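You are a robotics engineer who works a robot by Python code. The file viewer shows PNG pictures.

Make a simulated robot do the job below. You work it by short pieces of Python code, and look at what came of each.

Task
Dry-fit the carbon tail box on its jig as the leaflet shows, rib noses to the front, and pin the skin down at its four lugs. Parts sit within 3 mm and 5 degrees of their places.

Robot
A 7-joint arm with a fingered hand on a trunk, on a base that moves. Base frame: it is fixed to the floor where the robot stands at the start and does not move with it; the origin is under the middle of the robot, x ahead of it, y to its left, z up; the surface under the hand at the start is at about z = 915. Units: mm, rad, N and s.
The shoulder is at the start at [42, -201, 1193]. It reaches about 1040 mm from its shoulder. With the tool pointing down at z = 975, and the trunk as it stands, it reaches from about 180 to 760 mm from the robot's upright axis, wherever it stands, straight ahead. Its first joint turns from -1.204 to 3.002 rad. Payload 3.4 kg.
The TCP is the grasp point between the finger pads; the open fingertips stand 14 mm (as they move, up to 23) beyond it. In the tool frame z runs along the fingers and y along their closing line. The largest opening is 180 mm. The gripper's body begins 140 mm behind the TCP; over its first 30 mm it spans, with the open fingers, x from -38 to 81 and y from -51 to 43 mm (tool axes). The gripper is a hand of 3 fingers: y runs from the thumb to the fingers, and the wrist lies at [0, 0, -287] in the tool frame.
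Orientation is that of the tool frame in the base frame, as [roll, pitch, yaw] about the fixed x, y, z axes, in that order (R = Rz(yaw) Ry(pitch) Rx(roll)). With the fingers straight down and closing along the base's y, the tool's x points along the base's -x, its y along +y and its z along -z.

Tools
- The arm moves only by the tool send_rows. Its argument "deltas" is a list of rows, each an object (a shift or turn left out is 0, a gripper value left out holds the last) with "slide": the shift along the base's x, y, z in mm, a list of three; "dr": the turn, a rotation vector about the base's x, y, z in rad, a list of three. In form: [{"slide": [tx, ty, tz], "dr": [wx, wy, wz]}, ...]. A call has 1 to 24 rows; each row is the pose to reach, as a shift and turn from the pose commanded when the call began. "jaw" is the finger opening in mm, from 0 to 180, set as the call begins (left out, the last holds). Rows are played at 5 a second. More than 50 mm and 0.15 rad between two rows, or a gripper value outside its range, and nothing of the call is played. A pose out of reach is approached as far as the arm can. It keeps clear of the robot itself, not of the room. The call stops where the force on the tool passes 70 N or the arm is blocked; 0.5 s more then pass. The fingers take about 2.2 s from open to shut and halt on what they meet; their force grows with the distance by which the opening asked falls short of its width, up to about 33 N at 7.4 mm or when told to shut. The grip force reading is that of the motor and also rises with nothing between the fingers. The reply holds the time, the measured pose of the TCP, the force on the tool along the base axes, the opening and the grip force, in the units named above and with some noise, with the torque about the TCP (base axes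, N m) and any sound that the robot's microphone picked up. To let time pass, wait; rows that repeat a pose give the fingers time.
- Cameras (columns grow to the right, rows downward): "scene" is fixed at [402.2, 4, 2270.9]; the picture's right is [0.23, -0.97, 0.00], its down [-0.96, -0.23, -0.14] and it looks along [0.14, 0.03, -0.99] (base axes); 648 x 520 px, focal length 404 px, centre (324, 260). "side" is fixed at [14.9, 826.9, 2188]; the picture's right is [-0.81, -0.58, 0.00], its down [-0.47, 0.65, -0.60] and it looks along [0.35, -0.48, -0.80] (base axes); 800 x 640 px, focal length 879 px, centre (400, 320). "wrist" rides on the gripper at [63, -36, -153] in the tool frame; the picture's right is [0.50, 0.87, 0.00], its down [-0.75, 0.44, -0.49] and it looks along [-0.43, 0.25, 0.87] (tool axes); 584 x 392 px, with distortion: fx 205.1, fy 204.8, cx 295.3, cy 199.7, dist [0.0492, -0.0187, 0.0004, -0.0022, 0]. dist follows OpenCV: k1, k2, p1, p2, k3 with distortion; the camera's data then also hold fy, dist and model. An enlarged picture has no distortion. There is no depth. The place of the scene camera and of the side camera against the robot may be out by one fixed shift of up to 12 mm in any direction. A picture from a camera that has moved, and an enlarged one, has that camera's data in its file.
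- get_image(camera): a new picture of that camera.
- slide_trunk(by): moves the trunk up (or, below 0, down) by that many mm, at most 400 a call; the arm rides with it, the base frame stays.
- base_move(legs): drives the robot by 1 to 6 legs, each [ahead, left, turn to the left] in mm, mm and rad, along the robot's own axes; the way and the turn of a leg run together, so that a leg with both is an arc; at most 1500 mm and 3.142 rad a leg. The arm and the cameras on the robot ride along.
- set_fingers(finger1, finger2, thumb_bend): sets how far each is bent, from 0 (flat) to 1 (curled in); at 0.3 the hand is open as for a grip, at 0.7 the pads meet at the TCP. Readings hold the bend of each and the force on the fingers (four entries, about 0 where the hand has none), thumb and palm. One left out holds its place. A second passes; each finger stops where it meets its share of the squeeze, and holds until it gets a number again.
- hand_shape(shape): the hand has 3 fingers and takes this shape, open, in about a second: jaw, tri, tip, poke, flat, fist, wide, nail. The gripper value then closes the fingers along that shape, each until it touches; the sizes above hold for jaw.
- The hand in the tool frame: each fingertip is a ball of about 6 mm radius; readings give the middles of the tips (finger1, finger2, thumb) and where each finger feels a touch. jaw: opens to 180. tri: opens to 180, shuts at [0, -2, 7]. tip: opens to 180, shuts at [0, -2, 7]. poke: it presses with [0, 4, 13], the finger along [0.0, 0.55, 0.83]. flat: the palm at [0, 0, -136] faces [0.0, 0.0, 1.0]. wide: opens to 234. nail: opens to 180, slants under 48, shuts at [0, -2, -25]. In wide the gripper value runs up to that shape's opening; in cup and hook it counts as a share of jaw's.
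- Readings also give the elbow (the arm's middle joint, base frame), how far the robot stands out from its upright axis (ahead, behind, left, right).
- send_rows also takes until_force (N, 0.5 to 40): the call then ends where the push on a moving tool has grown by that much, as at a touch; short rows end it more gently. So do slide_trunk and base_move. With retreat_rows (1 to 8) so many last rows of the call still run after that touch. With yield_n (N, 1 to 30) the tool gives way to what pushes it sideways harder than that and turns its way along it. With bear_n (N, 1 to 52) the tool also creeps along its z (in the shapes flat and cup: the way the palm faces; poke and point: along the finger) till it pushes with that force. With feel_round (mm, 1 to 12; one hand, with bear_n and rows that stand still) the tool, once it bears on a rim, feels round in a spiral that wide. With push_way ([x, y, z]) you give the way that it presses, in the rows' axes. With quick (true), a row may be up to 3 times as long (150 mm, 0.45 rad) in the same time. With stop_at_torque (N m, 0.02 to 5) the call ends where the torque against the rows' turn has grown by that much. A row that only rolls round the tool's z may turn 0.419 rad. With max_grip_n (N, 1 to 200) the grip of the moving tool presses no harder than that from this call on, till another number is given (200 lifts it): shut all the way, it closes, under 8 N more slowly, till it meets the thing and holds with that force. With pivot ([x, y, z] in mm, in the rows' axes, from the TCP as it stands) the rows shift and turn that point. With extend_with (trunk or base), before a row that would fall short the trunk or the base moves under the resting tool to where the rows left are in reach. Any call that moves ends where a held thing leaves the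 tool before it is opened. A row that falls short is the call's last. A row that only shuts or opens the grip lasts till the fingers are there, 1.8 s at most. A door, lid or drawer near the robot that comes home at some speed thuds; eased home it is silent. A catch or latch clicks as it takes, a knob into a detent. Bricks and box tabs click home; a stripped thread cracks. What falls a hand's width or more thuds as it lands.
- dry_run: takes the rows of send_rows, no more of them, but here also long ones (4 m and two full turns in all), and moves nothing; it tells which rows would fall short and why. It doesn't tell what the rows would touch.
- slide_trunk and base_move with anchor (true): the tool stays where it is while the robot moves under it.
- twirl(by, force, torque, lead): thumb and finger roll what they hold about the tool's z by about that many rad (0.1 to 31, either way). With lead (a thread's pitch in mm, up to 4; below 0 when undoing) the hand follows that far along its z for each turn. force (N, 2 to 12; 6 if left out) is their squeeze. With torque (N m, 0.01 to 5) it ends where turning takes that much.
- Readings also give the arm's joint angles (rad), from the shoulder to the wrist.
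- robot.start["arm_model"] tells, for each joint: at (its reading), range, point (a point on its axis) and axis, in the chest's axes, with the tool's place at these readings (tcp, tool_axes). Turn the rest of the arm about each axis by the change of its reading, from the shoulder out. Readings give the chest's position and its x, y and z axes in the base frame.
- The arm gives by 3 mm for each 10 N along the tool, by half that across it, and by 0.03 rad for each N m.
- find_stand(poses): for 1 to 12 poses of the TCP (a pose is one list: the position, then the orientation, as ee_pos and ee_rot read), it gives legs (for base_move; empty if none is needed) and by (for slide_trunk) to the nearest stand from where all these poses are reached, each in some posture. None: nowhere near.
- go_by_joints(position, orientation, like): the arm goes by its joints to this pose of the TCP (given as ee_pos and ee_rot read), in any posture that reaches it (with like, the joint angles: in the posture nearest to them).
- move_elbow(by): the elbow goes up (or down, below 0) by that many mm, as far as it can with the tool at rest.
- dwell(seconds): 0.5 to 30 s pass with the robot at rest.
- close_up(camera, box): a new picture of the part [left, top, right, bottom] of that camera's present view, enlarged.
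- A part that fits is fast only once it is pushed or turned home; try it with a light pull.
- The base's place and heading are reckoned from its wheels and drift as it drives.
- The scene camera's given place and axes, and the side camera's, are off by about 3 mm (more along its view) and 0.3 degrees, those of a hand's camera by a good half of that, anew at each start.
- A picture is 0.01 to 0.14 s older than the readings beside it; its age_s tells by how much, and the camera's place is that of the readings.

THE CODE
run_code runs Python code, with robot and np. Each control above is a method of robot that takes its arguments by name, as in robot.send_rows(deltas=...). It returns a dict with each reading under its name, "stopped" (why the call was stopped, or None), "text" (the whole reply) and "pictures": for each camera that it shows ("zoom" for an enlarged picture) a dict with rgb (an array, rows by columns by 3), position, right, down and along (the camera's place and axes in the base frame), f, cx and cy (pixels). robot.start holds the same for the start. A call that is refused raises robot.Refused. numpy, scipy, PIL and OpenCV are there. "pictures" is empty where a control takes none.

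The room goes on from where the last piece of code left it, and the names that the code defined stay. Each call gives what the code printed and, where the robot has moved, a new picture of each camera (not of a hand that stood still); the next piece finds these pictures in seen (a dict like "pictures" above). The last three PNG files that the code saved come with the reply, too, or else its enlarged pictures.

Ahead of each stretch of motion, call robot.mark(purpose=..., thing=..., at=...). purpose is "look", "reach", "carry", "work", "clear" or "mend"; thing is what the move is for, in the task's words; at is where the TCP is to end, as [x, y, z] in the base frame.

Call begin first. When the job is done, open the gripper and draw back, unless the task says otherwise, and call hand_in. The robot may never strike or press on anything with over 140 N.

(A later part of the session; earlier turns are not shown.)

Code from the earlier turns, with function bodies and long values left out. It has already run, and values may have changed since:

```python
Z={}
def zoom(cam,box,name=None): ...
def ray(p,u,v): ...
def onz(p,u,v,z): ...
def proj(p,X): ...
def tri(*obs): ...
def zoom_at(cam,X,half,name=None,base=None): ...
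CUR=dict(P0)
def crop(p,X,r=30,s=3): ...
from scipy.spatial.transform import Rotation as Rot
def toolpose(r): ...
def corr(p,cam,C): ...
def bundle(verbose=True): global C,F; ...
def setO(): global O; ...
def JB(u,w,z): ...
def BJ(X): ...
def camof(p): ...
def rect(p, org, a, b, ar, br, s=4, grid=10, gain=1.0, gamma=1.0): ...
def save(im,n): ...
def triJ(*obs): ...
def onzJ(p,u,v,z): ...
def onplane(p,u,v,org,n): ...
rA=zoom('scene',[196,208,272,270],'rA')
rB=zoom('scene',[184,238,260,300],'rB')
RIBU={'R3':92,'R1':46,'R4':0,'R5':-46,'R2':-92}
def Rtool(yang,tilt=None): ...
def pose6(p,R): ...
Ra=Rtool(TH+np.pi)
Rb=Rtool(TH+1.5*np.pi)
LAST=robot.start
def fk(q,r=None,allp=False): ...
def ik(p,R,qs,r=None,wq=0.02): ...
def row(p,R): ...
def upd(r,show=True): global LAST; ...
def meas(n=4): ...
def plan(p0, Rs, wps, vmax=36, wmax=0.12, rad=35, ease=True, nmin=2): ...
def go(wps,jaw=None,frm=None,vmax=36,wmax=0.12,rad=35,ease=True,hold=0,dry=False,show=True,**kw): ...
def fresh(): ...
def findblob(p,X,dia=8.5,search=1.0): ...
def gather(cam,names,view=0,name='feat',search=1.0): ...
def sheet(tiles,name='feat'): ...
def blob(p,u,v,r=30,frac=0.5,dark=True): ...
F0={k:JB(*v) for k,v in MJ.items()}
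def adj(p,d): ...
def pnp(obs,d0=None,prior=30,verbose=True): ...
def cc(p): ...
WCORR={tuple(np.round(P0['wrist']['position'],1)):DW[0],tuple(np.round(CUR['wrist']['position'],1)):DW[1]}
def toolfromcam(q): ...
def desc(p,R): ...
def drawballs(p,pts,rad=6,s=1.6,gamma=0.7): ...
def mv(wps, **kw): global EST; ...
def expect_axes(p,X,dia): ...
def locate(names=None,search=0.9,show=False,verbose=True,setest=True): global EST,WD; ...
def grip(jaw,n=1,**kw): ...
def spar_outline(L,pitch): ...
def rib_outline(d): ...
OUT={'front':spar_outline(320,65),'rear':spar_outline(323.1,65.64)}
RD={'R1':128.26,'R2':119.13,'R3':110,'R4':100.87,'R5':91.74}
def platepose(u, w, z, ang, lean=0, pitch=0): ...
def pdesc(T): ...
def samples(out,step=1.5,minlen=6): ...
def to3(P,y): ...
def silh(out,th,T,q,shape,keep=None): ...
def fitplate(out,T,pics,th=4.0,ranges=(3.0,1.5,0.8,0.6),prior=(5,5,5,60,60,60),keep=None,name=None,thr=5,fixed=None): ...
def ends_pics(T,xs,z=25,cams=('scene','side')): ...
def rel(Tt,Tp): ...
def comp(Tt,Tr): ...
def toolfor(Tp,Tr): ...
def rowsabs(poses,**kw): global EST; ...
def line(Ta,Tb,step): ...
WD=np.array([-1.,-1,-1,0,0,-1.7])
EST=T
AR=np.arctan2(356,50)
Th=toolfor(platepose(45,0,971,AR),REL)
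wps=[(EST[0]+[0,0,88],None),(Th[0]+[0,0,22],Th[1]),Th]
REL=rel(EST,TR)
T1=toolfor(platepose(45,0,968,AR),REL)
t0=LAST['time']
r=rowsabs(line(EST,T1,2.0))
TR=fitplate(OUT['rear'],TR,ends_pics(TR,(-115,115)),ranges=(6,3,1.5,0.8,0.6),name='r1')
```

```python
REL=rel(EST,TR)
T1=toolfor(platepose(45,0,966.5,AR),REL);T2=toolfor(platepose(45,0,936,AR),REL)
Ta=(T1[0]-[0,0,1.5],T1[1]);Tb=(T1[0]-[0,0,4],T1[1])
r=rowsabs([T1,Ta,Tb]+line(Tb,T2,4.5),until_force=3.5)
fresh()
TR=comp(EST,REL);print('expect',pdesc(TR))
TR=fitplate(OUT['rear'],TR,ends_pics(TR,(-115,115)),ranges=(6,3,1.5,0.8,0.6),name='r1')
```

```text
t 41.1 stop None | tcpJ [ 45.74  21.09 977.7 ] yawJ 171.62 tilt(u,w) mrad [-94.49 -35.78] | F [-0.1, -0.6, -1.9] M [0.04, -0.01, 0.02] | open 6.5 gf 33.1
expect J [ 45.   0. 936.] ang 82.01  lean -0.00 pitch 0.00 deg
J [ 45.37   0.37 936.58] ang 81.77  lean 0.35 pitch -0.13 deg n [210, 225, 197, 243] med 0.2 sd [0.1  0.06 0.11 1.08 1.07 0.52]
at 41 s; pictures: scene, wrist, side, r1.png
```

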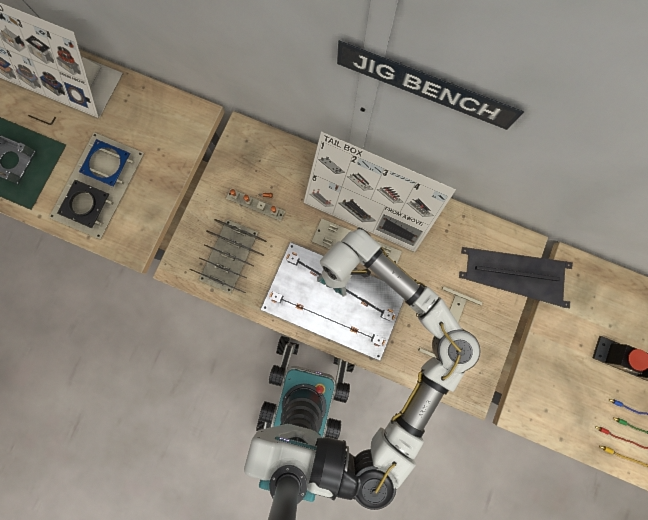

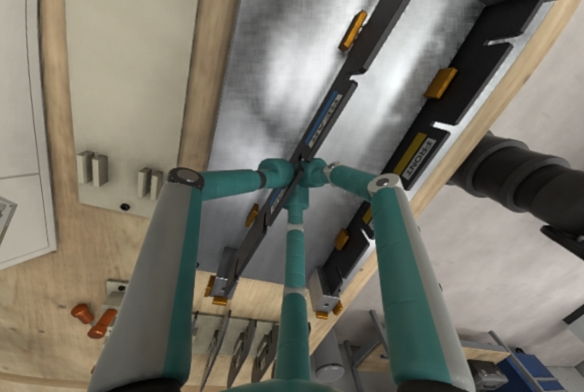

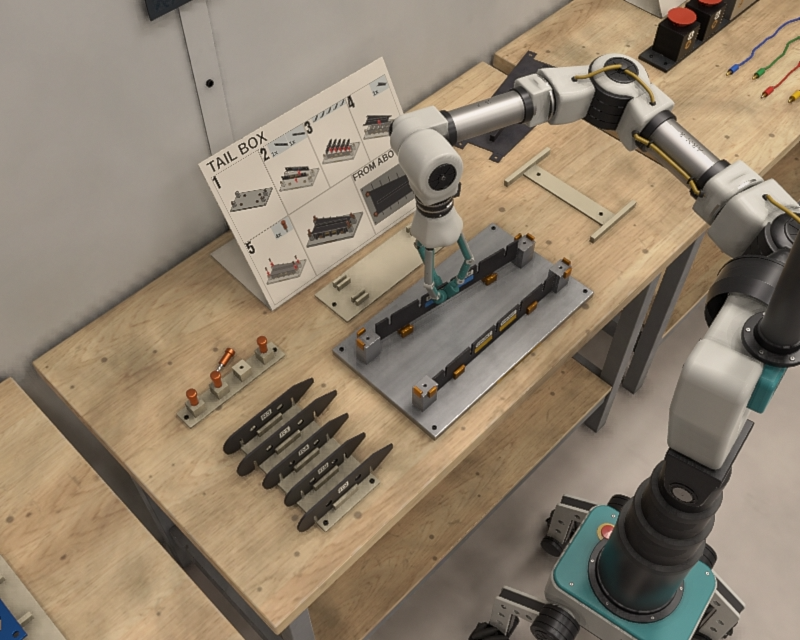

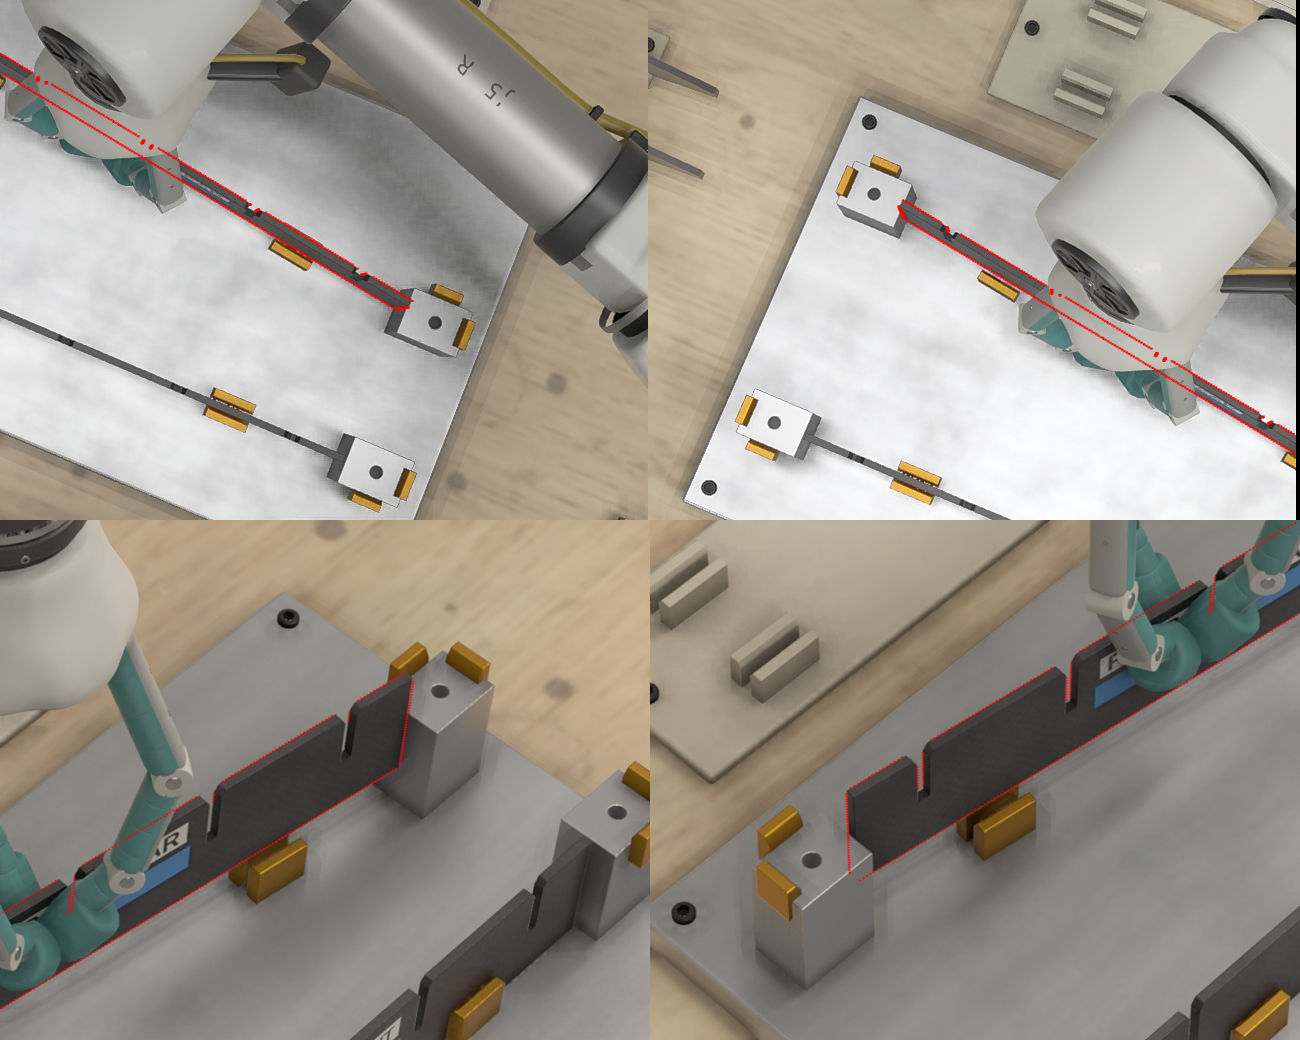

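```python
def blend(Ta,Tb,t): return Ta[0]+(Tb[0]-Ta[0])*t,Rot.from_rotvec(Rot.from_matrix(Tb[1]@Ta[1].T).as_rotvec()*t).as_matrix()@Ta[1]
REL=blend(REL,rel(EST,TR),0.55)
T1=toolfor(platepose(45,0,933,AR),REL);T2=toolfor(platepose(45,0,912.3,AR),REL)
r=rowsabs([T1]+line(T1,T2,3.5),until_force=6)
fresh()
TR=comp(EST,REL);print('expect',pdesc(TR))
TR=fitplate(OUT['rear'],TR,ends_pics(TR,(-115,115)),ranges=(4,3,1.5,0.8,0.6),name='r1')
```

```text
t 42.9 stop None | tcpJ [ 46.26  22.29 955.8 ] yawJ 172.03 tilt(u,w) mrad [-86.61 -39.52] | F [-0.2, -1.4, 2.2] M [0.03, 0.03, -0.02] | open 6.7 gf 33.1
expect J [ 45.    0.  912.3] ang 82.01  lean -0.00 pitch 0.00 deg
J [ 45.29   0.65 914.27] ang 81.95  lean -0.58 pitch 0.05 deg n [246, 229, 183, 211] med 0.19 sd [0.11 0.06 0.11 1.09 1.07 0.5 ]
at 43 s; pictures: scene, wrist, side, r1.png
```

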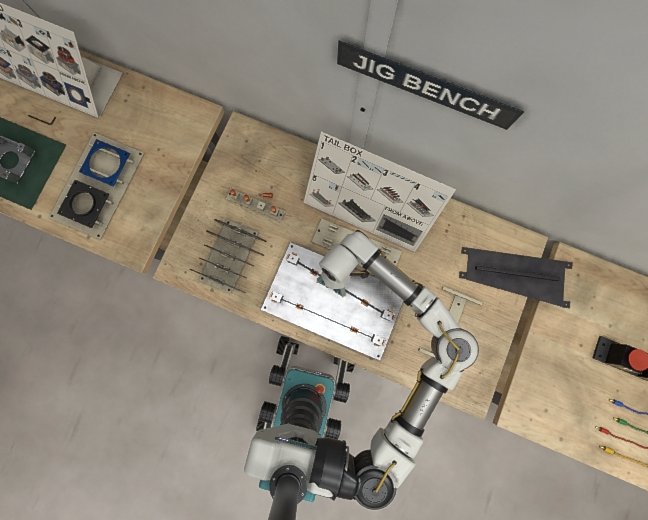

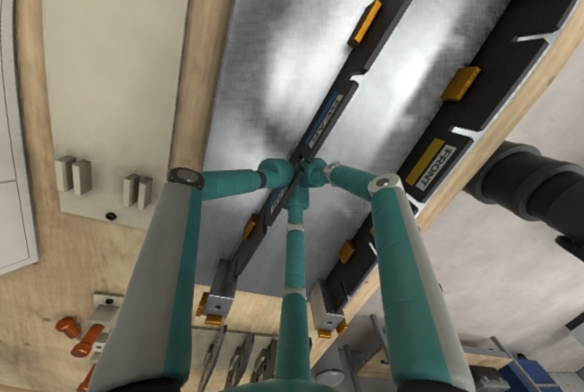

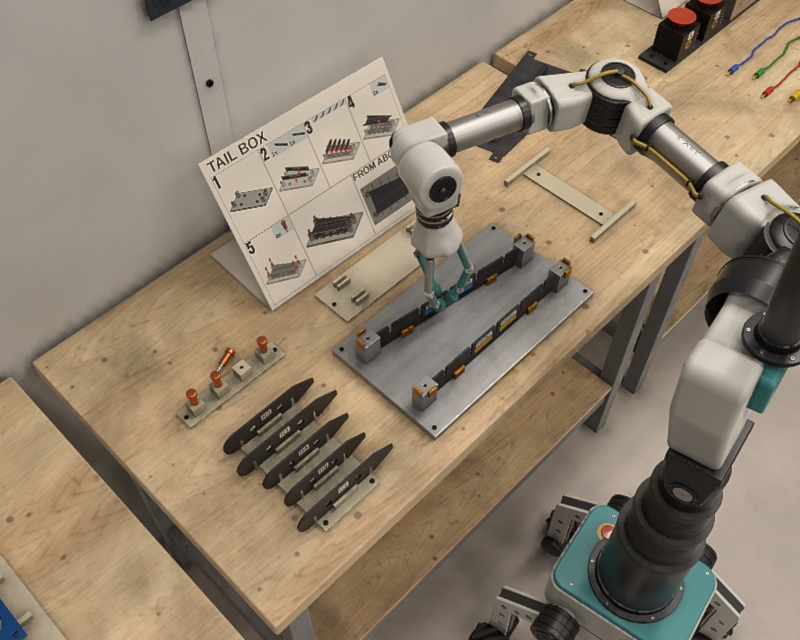

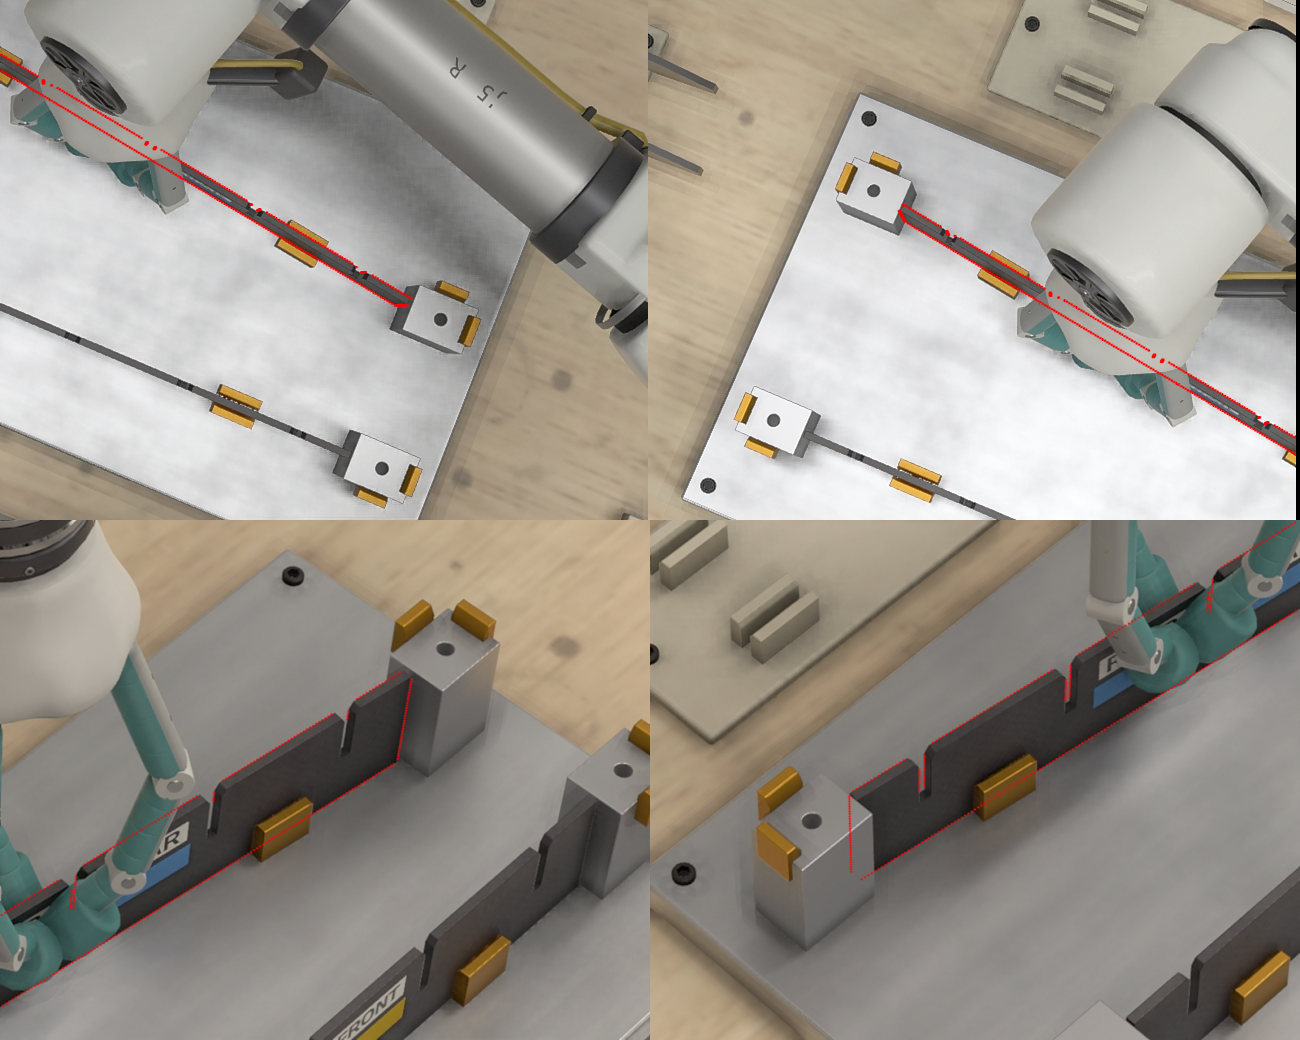

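```python
robot.mark(purpose='clear',thing='rear spar',at=[float(v) for v in EST[0]+[0,0,90]])
r=grip(24)
EST=(EST[0],EST[1])
r=mv([(EST[0]+[0,0,35],None),(JB(46,45,1045),Ra)],rad=20,vmax=26)
fresh()
TR=fitplate(OUT['rear'],TR,ends_pics(TR,(-115,115)),ranges=(3,1.5,0.8,0.6))
b1=zoom('side',[420,330,800,634],'b1');b2=zoom('scene',[230,310,400,446],'b2')
```

```text
t 44.2 stop None | tcpJ [ 45.13  21.81 955.4 ] yawJ 172.08 tilt(u,w) mrad [-86.7  -40.59] | F [0.1, -0.3, -1.4] M [-0.01, 0.03, -0.01] | open 24.5 gf 0.1
tips [[15.5, 8.7, 6.9], [-14.9, 8.6, 6.9], [-0.3, -19.4, 7.0]] ff [0.1, 0.0, 0.0, 0.0, 0.1, 0.0]
[]
t 45.9 stop None | tcpJ [  44.09   46.85 1045.6 ] yawJ -179.88 tilt(u,w) mrad [ 4.6  -2.99] | F [0.6, -0.1, -0.3] M [0.01, 0.03, 0.0] | open 24.5 gf 0.1
J [ 45.3    0.66 914.15] ang 81.95  lean -0.18 pitch 0.01 deg n [225, 183, 259, 292] med 0.17 sd [0.1  0.06 0.12 0.97 1.1  0.53]
at 46 s; pictures: scene, wrist, side, b1.png, b2.png
```

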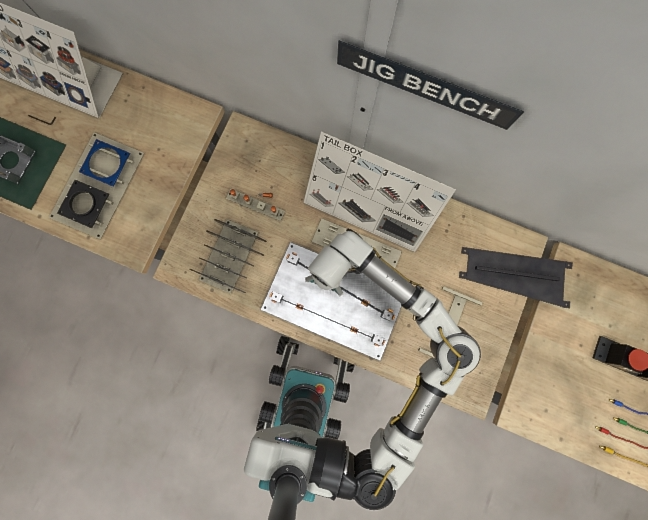

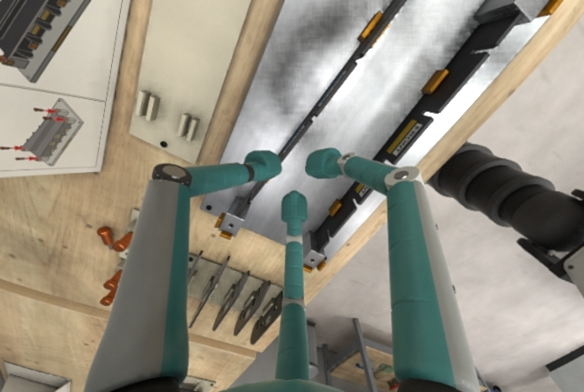

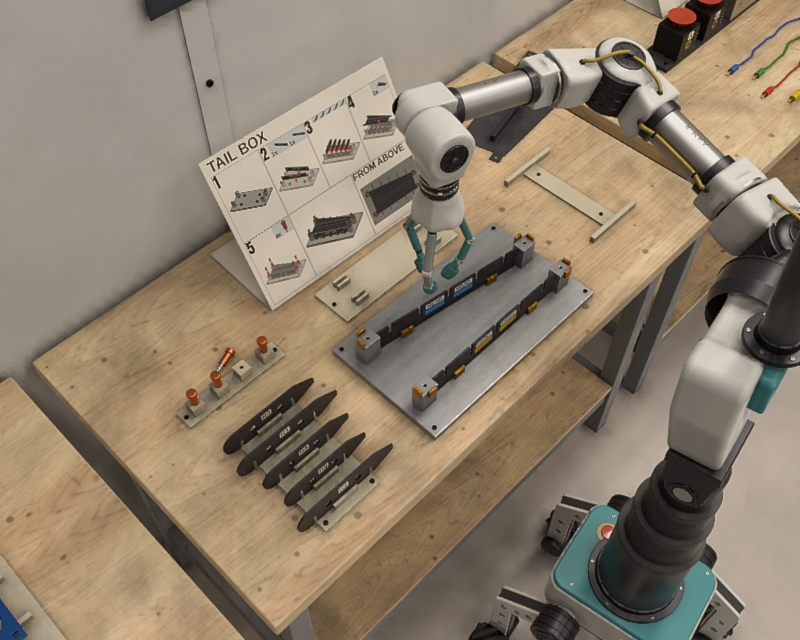

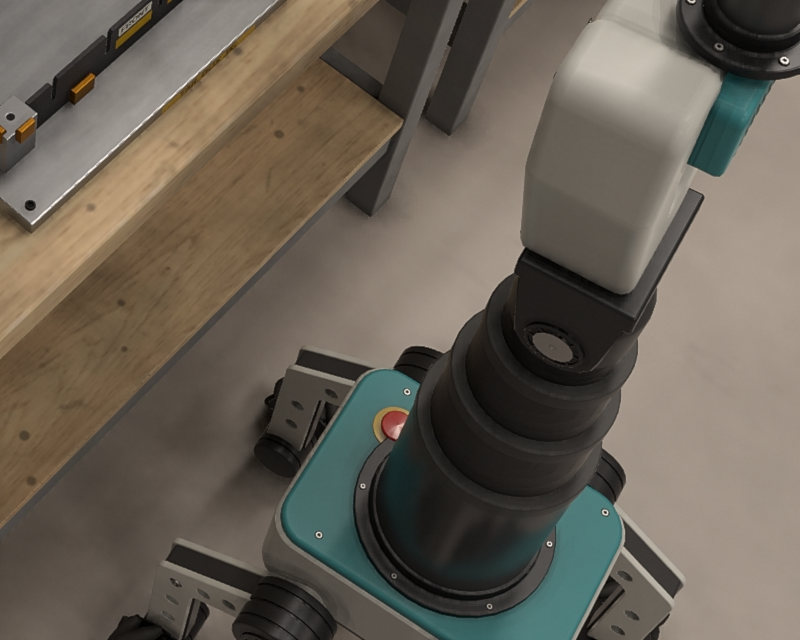

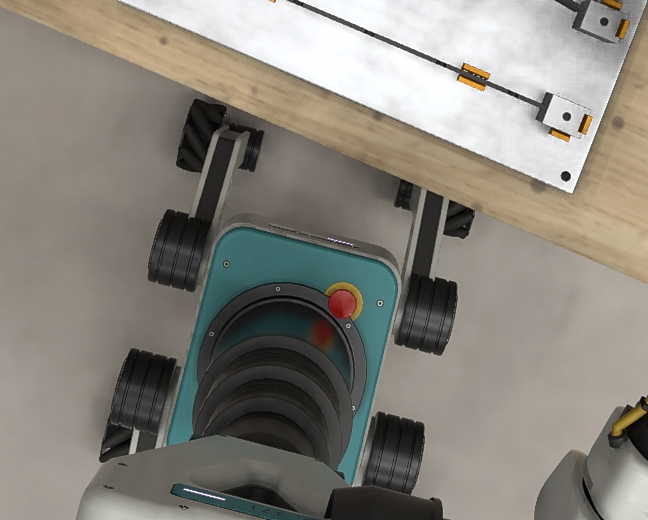

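```python
sd=CUR['side'];sc=CUR['scene']
print('table corners',onzJ(sc,155,278,901),onzJ(sc,485,417,901),onzJ(sc,232,113,901),onzJ(sc,548,237,901))
print('right leg foot',onzJ(b1,371,215,0),onzJ(b1,346,196,0),onzJ(b1,389,197,0),'next table leg',onzJ(b1,450,134,0))
for z in(200,250,300): print('shelf',z,onzJ(b1,402,122,z),onzJ(b1,0,515,z))
print('wheel L',onz(cc(b2),193,99,50),onz(cc(b2),226,106,50),onz(cc(b2),177,165,50),'R',onz(cc(b2),474,212,50),onz(cc(b2),466,238,50))
print('hub',onz(cc(b2),150,280,280),onz(cc(b2),456,282,280))
print('left front wheel J',onzJ(b2,193,99,50),onzJ(b2,226,106,50))
print(LAST['joint angles'],LAST['stands out'])
def stand(dx,dy,th):
    r=dict(LAST);Rz=Rot.from_rotvec([0,0,th]).as_matrix()
    r['chest position']=Rz@np.array(LAST['chest position'])+[dx,dy,0];r['chest axes']=np.array(LAST['chest axes'])@Rz.T;return r
qn=np.array(LAST['joint angles'])
tests={'R3':(JB(89,386,948),Ra),'R3up':(JB(89,386,1040),Ra),'R2':(JB(-95,386,948),Ra),'R1pl':(JB(-1,127,958),Rb),'R5pl':(JB(-19,-133,958),Rb),'pin':(JB(200,455,950),Ra),'pinup':(JB(200,455,1030),Ra),'lying':(JB(245,355,915),Ra),'pFL':(JB(-65,178,990),Ra),'pFR':(JB(-65,-178,990),Ra),'pRR':(JB(20,-178,990),Ra)}
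for st in[(50,320,0),(80,320,0),(90,380,0),(80,300,0.15)]:
    print(st)
    for k,(p,R) in tests.items():
        q,e=ik(p,R,qn,stand(*st));print('  ',k,q,round(e,1))
```

```text
table corners [-166.1   589.31  901.  ] [-158.2  -595.79  901.  ] [477.71 597.48 901.  ] [ 487.04 -596.7   901.  ]
right leg foot [-110.08 -512.12    0.  ] [ -68.15 -511.89    0.  ] [-110.51 -551.68    0.  ] next table leg [-110.08 -692.46    0.  ]
shelf 200 [ -99.47 -531.19  200.  ] [-91.86 194.98 200.  ]
shelf 250 [-111.6  -498.61  250.  ] [-104.19  209.26  250.  ]
shelf 300 [-123.73 -466.03  300.  ] [-116.51  223.54  300.  ]
wheel L [252.25 208.08  50.  ] [253.95 160.24  50.  ] [158.39 206.81  50.  ] R [ 195.28 -214.24   50.  ] [ 158.1  -211.45   50.  ]
hub [ 39.7  183.32 280.  ] [ 128.4  -188.65  280.  ]
left front wheel J [-246.32  185.26   50.  ] [-237.15  138.28   50.  ]
[1.908, 0.36, -1.576, 1.497, -1.339, 1.679, 1.307] [625.0, 256.0, 238.0, 378.0]
(50, 320, 0)
   R3 [ 1.77  0.32 -1.66  1.36 -1.44  1.55  1.2 ] 0.0
   R3up [ 1.88  0.3  -1.6   1.31 -1.36  1.68  1.17] 0.0
   R2 [ 1.8   0.32 -1.63  1.89 -1.43  1.52  1.72] 0.0
   R1pl [ 1.78  1.05 -1.6   2.01 -1.47  1.62 -0.45] 0.0
   R5pl [ 1.85  1.64 -1.63  1.91 -1.54  1.72 -1.15] 0.0
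   pin [ 1.74 -0.03 -1.68  0.63 -1.42  1.58  0.81] 0.0
   pinup [ 1.84 -0.06 -1.65  0.55 -1.38  1.69  0.77] 0.0
   lying [ 1.69  0.16 -1.69  0.71 -1.45  1.54  0.7 ] 0.0
   pFL [ 1.86  0.94 -1.59  2.15 -1.37  1.63  1.38] 0.0
   pFR [ 1.89  1.79 -1.55  1.93 -1.53  1.84  0.31] 0.0
   pRR [ 1.89  1.59 -1.59  1.7  -1.55  1.79  0.27] 0.0
(80, 320, 0)
   R3 [ 1.77  0.35 -1.65  1.48 -1.45  1.55  1.28] 0.0
   R3up [ 1.89  0.33 -1.59  1.42 -1.35  1.67  1.26] 0.0
   R2 [ 1.8   0.31 -1.63  1.97 -1.43  1.51  1.8 ] 0.0
   R1pl [ 1.78  1.09 -1.6   2.1  -1.46  1.62 -0.4 ] 0.0
   R5pl [ 1.85  1.72 -1.62  1.98 -1.53  1.73 -1.15] 0.0
   pin [ 1.75  0.05 -1.67  0.84 -1.43  1.57  0.94] 0.0
   pinup [ 1.85  0.03 -1.64  0.77 -1.38  1.68  0.9 ] 0.0
   lying [ 1.7   0.25 -1.69  0.91 -1.46  1.53  0.81] 0.0
   pFL [ 1.87  0.96 -1.58  2.24 -1.36  1.63  1.44] 0.0
   pFR [ 1.9   1.87 -1.53  2.   -1.52  1.86  0.29] 0.0
   pRR [ 1.88  1.66 -1.58  1.78 -1.54  1.81  0.28] 0.0
(90, 380, 0)
   R3 [ 1.78  0.5  -1.65  1.6  -1.45  1.55  1.25] 0.0
   R3up [ 1.89  0.48 -1.58  1.55 -1.35  1.68  1.23] 0.0
   R2 [ 1.81  0.48 -1.63  2.1  -1.43  1.51  1.77] 0.0
   R1pl [ 1.81  1.26 -1.62  2.11 -1.47  1.64 -0.56] 0.0
   R5pl [ 1.84  1.79 -1.59  1.87 -1.56  1.75 -1.33] 0.0
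   pin [ 1.76  0.22 -1.67  1.03 -1.44  1.57  0.96] 0.0
   pinup [ 1.86  0.2  -1.63  0.97 -1.39  1.68  0.93] 0.0
   lying [ 1.71  0.4  -1.69  1.04 -1.47  1.52  0.79] 0.0
   pFL [ 1.88  1.16 -1.58  2.28 -1.36  1.67  1.28] 0.0
   pFR [ 1.87  1.92 -1.5   1.86 -1.56  1.87  0.1 ] 0.0
   pRR [ 1.88  1.71 -1.55  1.65 -1.58  1.82  0.1 ] 0.0
(80, 300, 0.15)
   R3 [ 1.78  0.49 -1.66  1.56 -1.45  1.55  1.37] 0.0
   R3up [ 1.9   0.47 -1.6   1.5  -1.35  1.68  1.35] 0.0
   R2 [ 1.81  0.41 -1.64  2.01 -1.43  1.51  1.9 ] 0.0
   R1pl [ 1.81  1.24 -1.61  2.19 -1.46  1.64 -0.31] 0.0
   R5pl [ 1.86  1.93 -1.58  2.07 -1.54  1.78 -1.12] 0.0
   pin [ 1.75  0.23 -1.67  0.97 -1.44  1.57  1.04] 0.0
   pinup [ 1.86  0.21 -1.64  0.91 -1.39  1.68  1.01] 0.0
   lying [ 1.71  0.43 -1.69  1.05 -1.47  1.52  0.91] 0.0
   pFL [ 1.89  1.08 -1.59  2.31 -1.35  1.64  1.55] 0.0
   pFR [ 1.91  2.08 -1.48  2.08 -1.52  1.92  0.31] 0.0
   pRR [ 1.88  1.87 -1.52  1.87 -1.55  1.86  0.31] 0.0
at 46 s; pictures: none, as the robot has not moved
```

```python
robot.mark(purpose='reach',thing='rib R3',at=[float(v) for v in JB(89,386.4,948)])
before=toolpose(LAST)
r=robot.base_move(legs=[[90,320,0]]);upd(r);print(r['robot x, y, heading'],r['joint angles'])
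after=toolpose(r)
EST=(EST[0]+after[0]-before[0],after[1]@before[1].T@EST[1])
fresh()
g,t=gather('wrist',list(F0),0,search=1.5);sheet(t)
```

```text
t 48.7 stop None | tcpJ [  85.83  378.08 1046.4 ] yawJ 179.60 tilt(u,w) mrad [ 5.56 -4.04] | F [-0.3, 0.2, -0.2] M [0.02, 0.0, -0.04] | open 24.5 gf 0.0
[87.1, 324.3, -0.011] [1.909, 0.36, -1.576, 1.497, -1.337, 1.679, 1.306]
at 49 s; pictures: scene, wrist, side, feat.png
```

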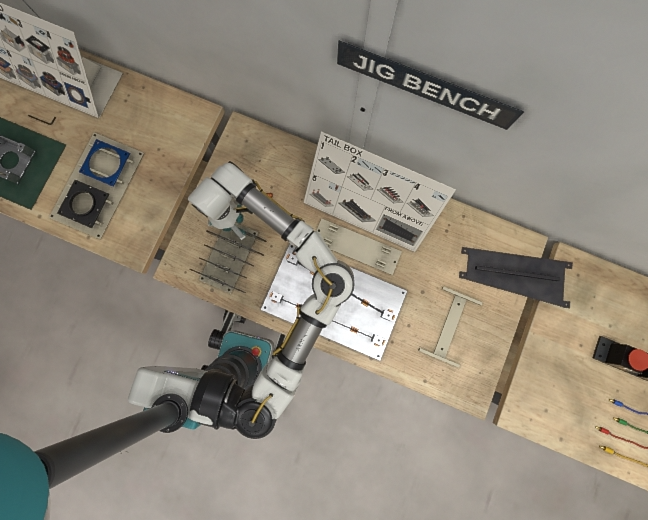

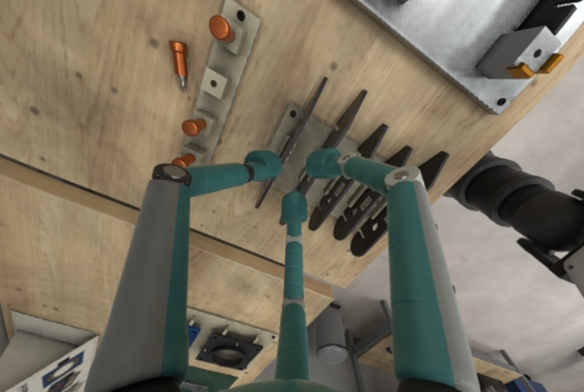

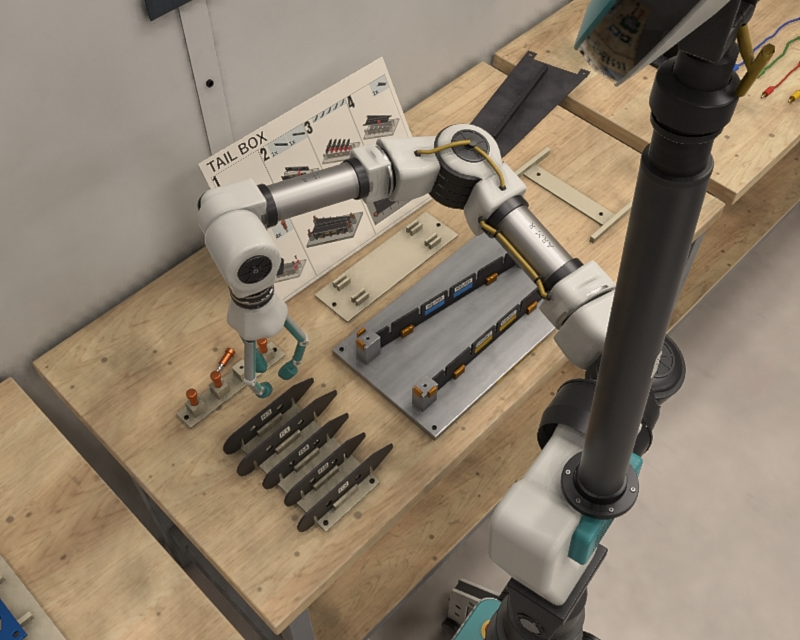

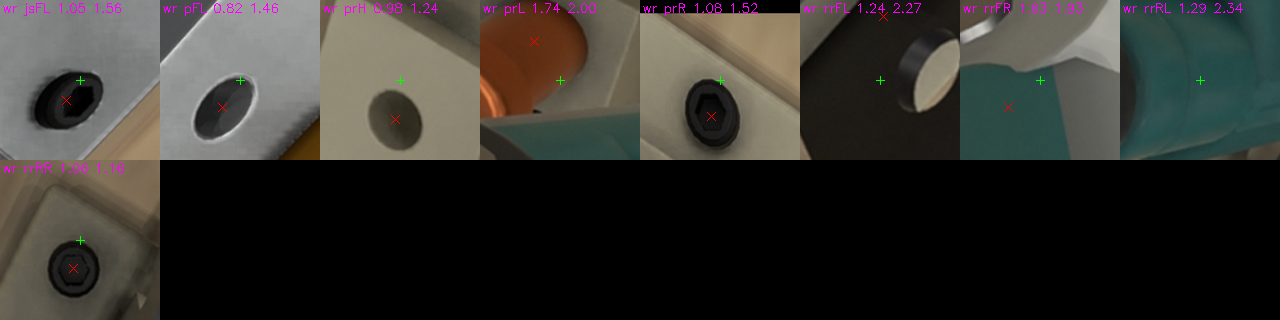

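```python
good=[g[k] for k in('jsFL','pFL','prH','prR','rrRR')]
for o in good: o[5]=1.3
d=pnp(good,WD,prior=np.array([10,10,3,3,3,20.]))
WD=d;WCORR[tuple(np.round(CUR['wrist']['position'],1))]=d
T=toolfromcam(cc(CUR['wrist']))
print('est  ',desc(*EST));print('read ',desc(*toolpose(LAST)));print('pnp  ',desc(*T))
RT={}
pics=[Z['ribs_sc'],Z['ribs'],rA,rB]
for n,u in RIBU.items():
    RT[n]=fitplate(OUT[n],platepose(u,390.2,905.2,np.pi/2),[Z['ribs_sc'],Z['rib'+n],rA,rB],ranges=(1.5,0.8,0.6),name='r1' if n=='R3' else None)
```

```text
d [-1.64 -6.72 -0.17  0.22  1.38 -6.32] sd [0.75 0.76 0.39 2.6  2.21 0.73] 
  res {'jsFL': (1.2, 0.1), 'pFL': (-1.1, -0.1), 'prH': (-0.4, 0.9), 'prR': (0.9, -1.0), 'rrRR': (-0.4, 0.2)}
est   J [  87.74  376.22 1045.8 ] yaw 179.48 tilt [ 0.99 -1.01]
read  J [  85.83  378.08 1046.4 ] yaw 179.60 tilt [ 5.56 -4.04]
pnp   J [  85.74  369.92 1045.38] yaw 179.27 tilt [ 5.03 -4.68]
J [ 91.96 390.14 905.26] ang 89.96  lean -0.05 pitch 0.08 deg n [262, 242, 253, 13] med 0.34 sd [0.1  0.07 0.16 1.69 3.03 0.83]
J [ 45.91 390.11 905.3 ] ang 89.98  lean 0.04 pitch 0.05 deg n [287, 282, 262, 160] med 0.35 sd [0.09 0.06 0.14 1.39 2.1  0.6 ]
J [ -0.05 390.1  905.17] ang 89.97  lean 0.04 pitch 0.06 deg n [251, 224, 197, 203] med 0.44 sd [0.12 0.07 0.16 1.73 3.38 0.68]
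J [-45.27 389.68 905.17] ang 89.94  lean -0.91 pitch 0.23 deg n [429, 209, 195, 349] med 0.56 sd [0.13 0.06 0.19 1.87 4.31 0.73]
J [-92.02 390.06 905.14] ang 89.99  lean 0.01 pitch 0.04 deg n [348, 263, 0, 214] med 0.5 sd [0.12 0.08 0.16 1.79 2.86 0.59]
at 49 s; pictures: r1.png
```

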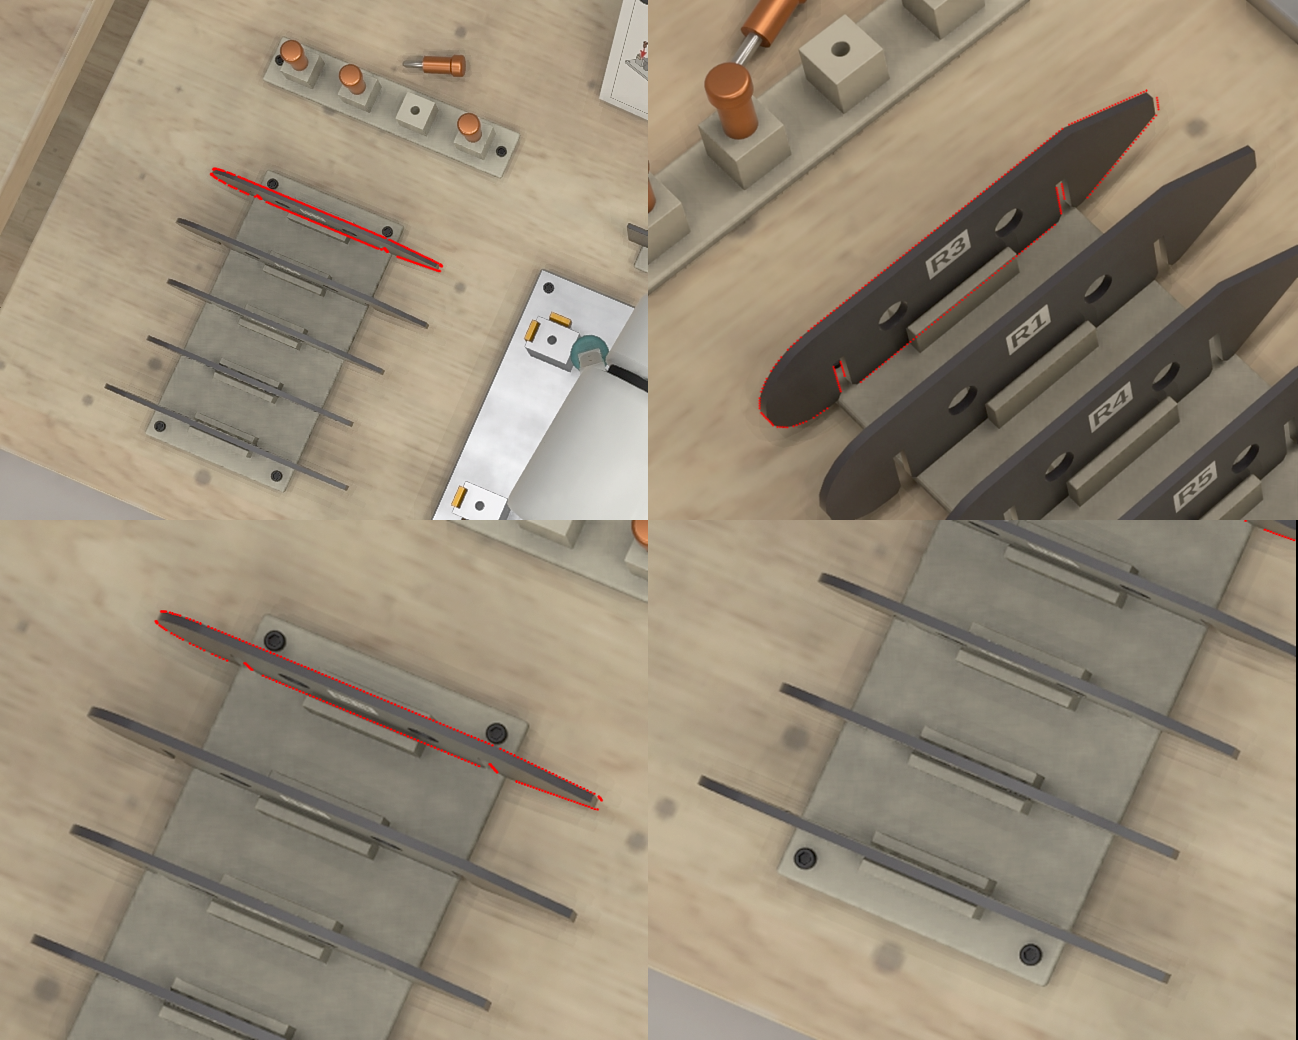

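```python
def rib_outline(d):
    h=d/2;tl=35+0.12*d;pts=[(-h-tl,19),(-h-8,0)]
    for c in(-h,h): pts+=[(c-4.6,0),(c-2.6,2.5),(c-2.6,25),(c+2.6,25),(c+2.6,2.5),(c+4.6,0)]
    for t in np.linspace(-np.pi/2,np.pi/2,11): pts.append((h+6+28*np.cos(t),25+25*np.sin(t)))
    return np.array(pts+[(-h-8,50),(-h-tl,31)],float)
for k,d in RD.items(): OUT[k]=rib_outline(d)
RT={n:platepose(u,390.1,905.2,np.pi/2) for n,u in RIBU.items()}
BYAW=-0.005
def mkrows(pp,pa,Ra_):
    B=Rot.from_rotvec([0,0,-BYAW]).as_matrix()
    return [{'slide':[float(v) for v in B@(p-pa)],'dr':[float(v) for v in B@Rot.from_matrix(R@Ra_.T).as_rotvec()]} for p,R in pp]
def go(wps,jaw=None,frm=None,vmax=36,wmax=0.12,rad=35,ease=True,hold=0,dry=False,show=True,**kw):
    p0,Rs=frm if frm is not None else toolpose(LAST)
    pts=plan(p0,Rs,wps,vmax,wmax,rad,ease);pts+=[pts[-1]]*hold
    if dry:
        sub=pts if len(pts)<=24 else pts[1::2][:23]+[pts[-1]]
        print(len(pts),'rows:',robot.dry_run(deltas=mkrows(sub,p0,Rs))['text'].split('fingertips')[0]);return
    pa,Ra_=p0,Rs
    for i in range(0,len(pts),24):
        k=dict(kw)
        if jaw is not None and i==0: k['jaw']=float(jaw)
        r=robot.send_rows(deltas=mkrows(pts[i:i+24],pa,Ra_),**k)
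        upd(r,show and (i+24>=len(pts) or r['stopped'] is not None))
        if r['stopped']: break
        pa,Ra_=pts[min(i+23,len(pts)-1)]
    return r
def rowsabs(poses,**kw):
    global EST
    before=toolpose(LAST);e0=EST
    r=robot.send_rows(deltas=mkrows(poses,*e0),**kw);upd(r)
    if r['stopped']:
        after=toolpose(r);EST=(e0[0]+after[0]-before[0],after[1]@before[1].T@e0[1])
    else: EST=poses[-1]
    return r
EST=T
def ribgrip(n): return JB(RIBU[n]-2.3,386.4,949.5),Ra
Tg=ribgrip('R3')
robot.mark(purpose='reach',thing='rib R3',at=[float(v) for v in Tg[0]])
r=mv([(Tg[0]+[0,0,50],Ra),Tg],rad=20,vmax=24)
T=locate(setest=False)
zoom('wrist',[215,110,375,240],'r2');
```

```text
t 50.5 stop None | tcpJ [ 87.31 392.38 951.  ] yawJ -179.77 tilt(u,w) mrad [ 6.6  -1.97] | F [0.8, -0.6, -0.3] M [0.0, -0.02, 0.04] | open 24.5 gf 0.2
d [-0.8  -6.89  0.01  0.37  1.22 -6.15] sd [0.63 0.56 0.5  2.74 2.93 1.97] 
  res {'prH': (0.2, 0.5), 'rrRL': (-0.6, 0.2), 'rrRR': (0.5, -0.9)}
est   J [ 89.7 386.4 949.5] yaw -180.00 tilt [0. 0.]
read  J [ 87.31 392.38 951.  ] yaw -179.77 tilt [ 6.6  -1.97]
pnp   J [ 89.13 385.32 950.27] yaw 179.69 tilt [ 1.56 -3.15]
at 51 s; pictures: scene, wrist, side, r2.png
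```

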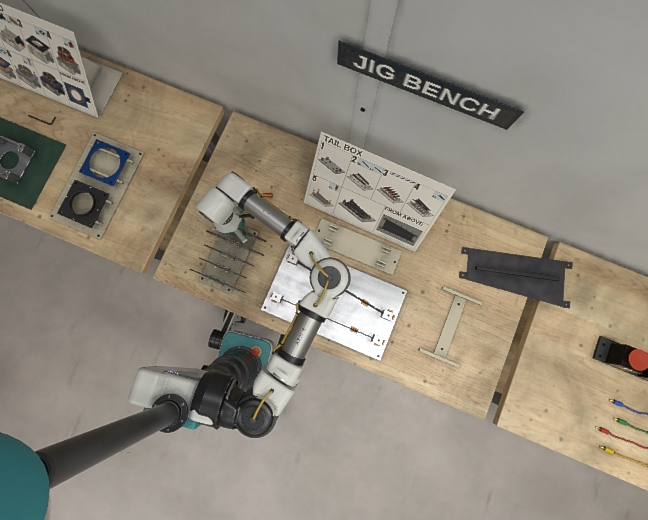

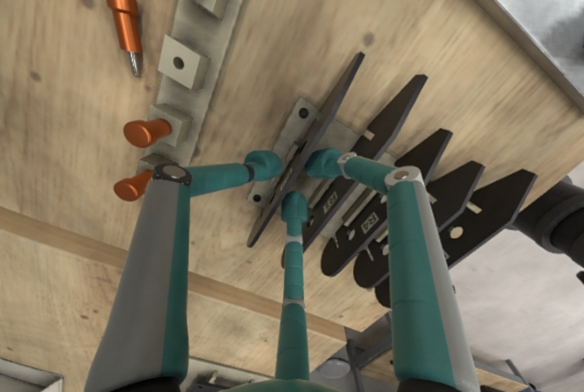

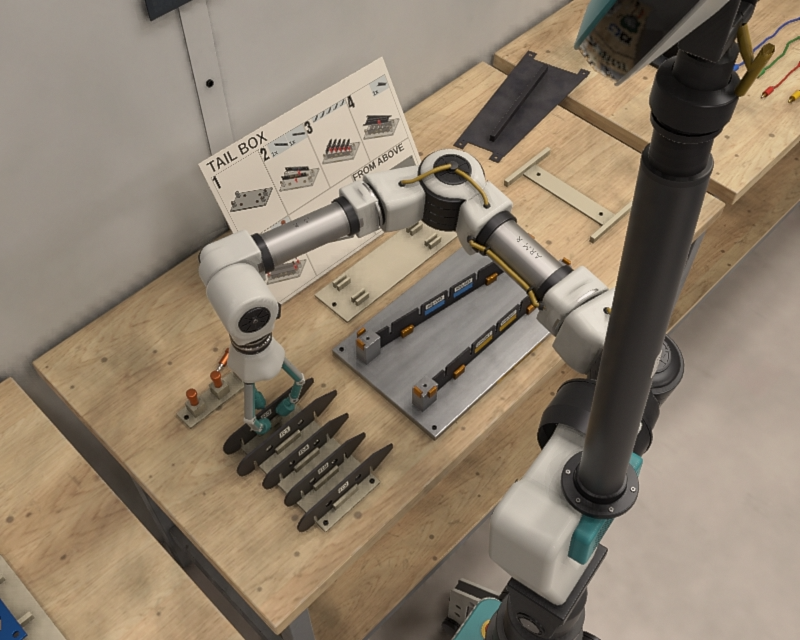

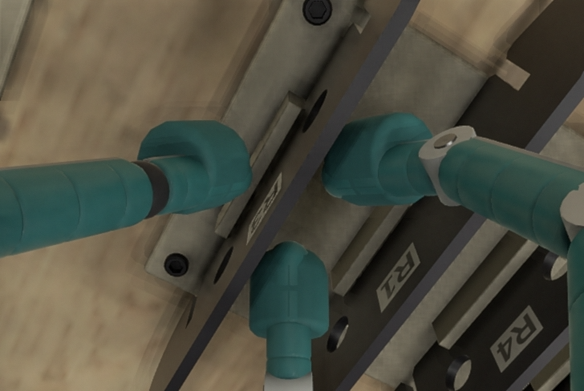

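```python
EST=blend(EST,T,0.7)
r=grip(0,max_grip_n=24);print(r.get('touch'))
fresh()
n='R3'
TP=fitplate(OUT[n],RT[n],ends_pics(RT[n],(0,)),ranges=(2,1.0,0.6))
RW={'R1':130,'R2':65,'R3':0,'R4':-65,'R5':-130}
def ribplace(n,z): return platepose(-65.1+RD[n]/2+0.1,RW[n]+0.35,z,np.pi+0.002)
REL=rel(EST,TP)
Th=toolfor(ribplace(n,971),REL);print(desc(*Th))
wps=[(EST[0]+[0,0,90],None),(Th[0]+[0,0,24],Th[1]),Th]
mv(wps,dry=True)
```

```text
t 52.0 stop None | tcpJ [ 87.33 392.29 951.  ] yawJ -179.77 tilt(u,w) mrad [ 6.6  -1.97] | F [0.0, 0.5, -0.1] M [0.03, 0.02, 0.02] | open 3.3 gf 17.3
tips [[9.4, 4.8, 7.3], [-5.3, 3.6, 7.8], [0.6, -11.1, 8.0]] ff [0.1, 1.2, 0.0, 0.0, 1.2, 0.0]
['touch: [-, [-4.9, -1.3, 8.5], [-0.1, -5.3, 8.3]]']
[None, [-4.9, -1.3, 8.5], [-0.1, -5.3, 8.3]]
J [ 92.23 389.78 904.85] ang 89.90  lean 0.65 pitch 0.10 deg n [118, 178] med 0.25 sd [0.18 0.2  0.36 2.29 4.54 2.26]
J [  -5.78   -3.07 1016.15] yaw -90.00 tilt [ 0.41 12.49]
19 rows: every row is in reach
at 52 s; pictures: scene, wrist, side, 422_zoom.png, 423_zoom.png
```

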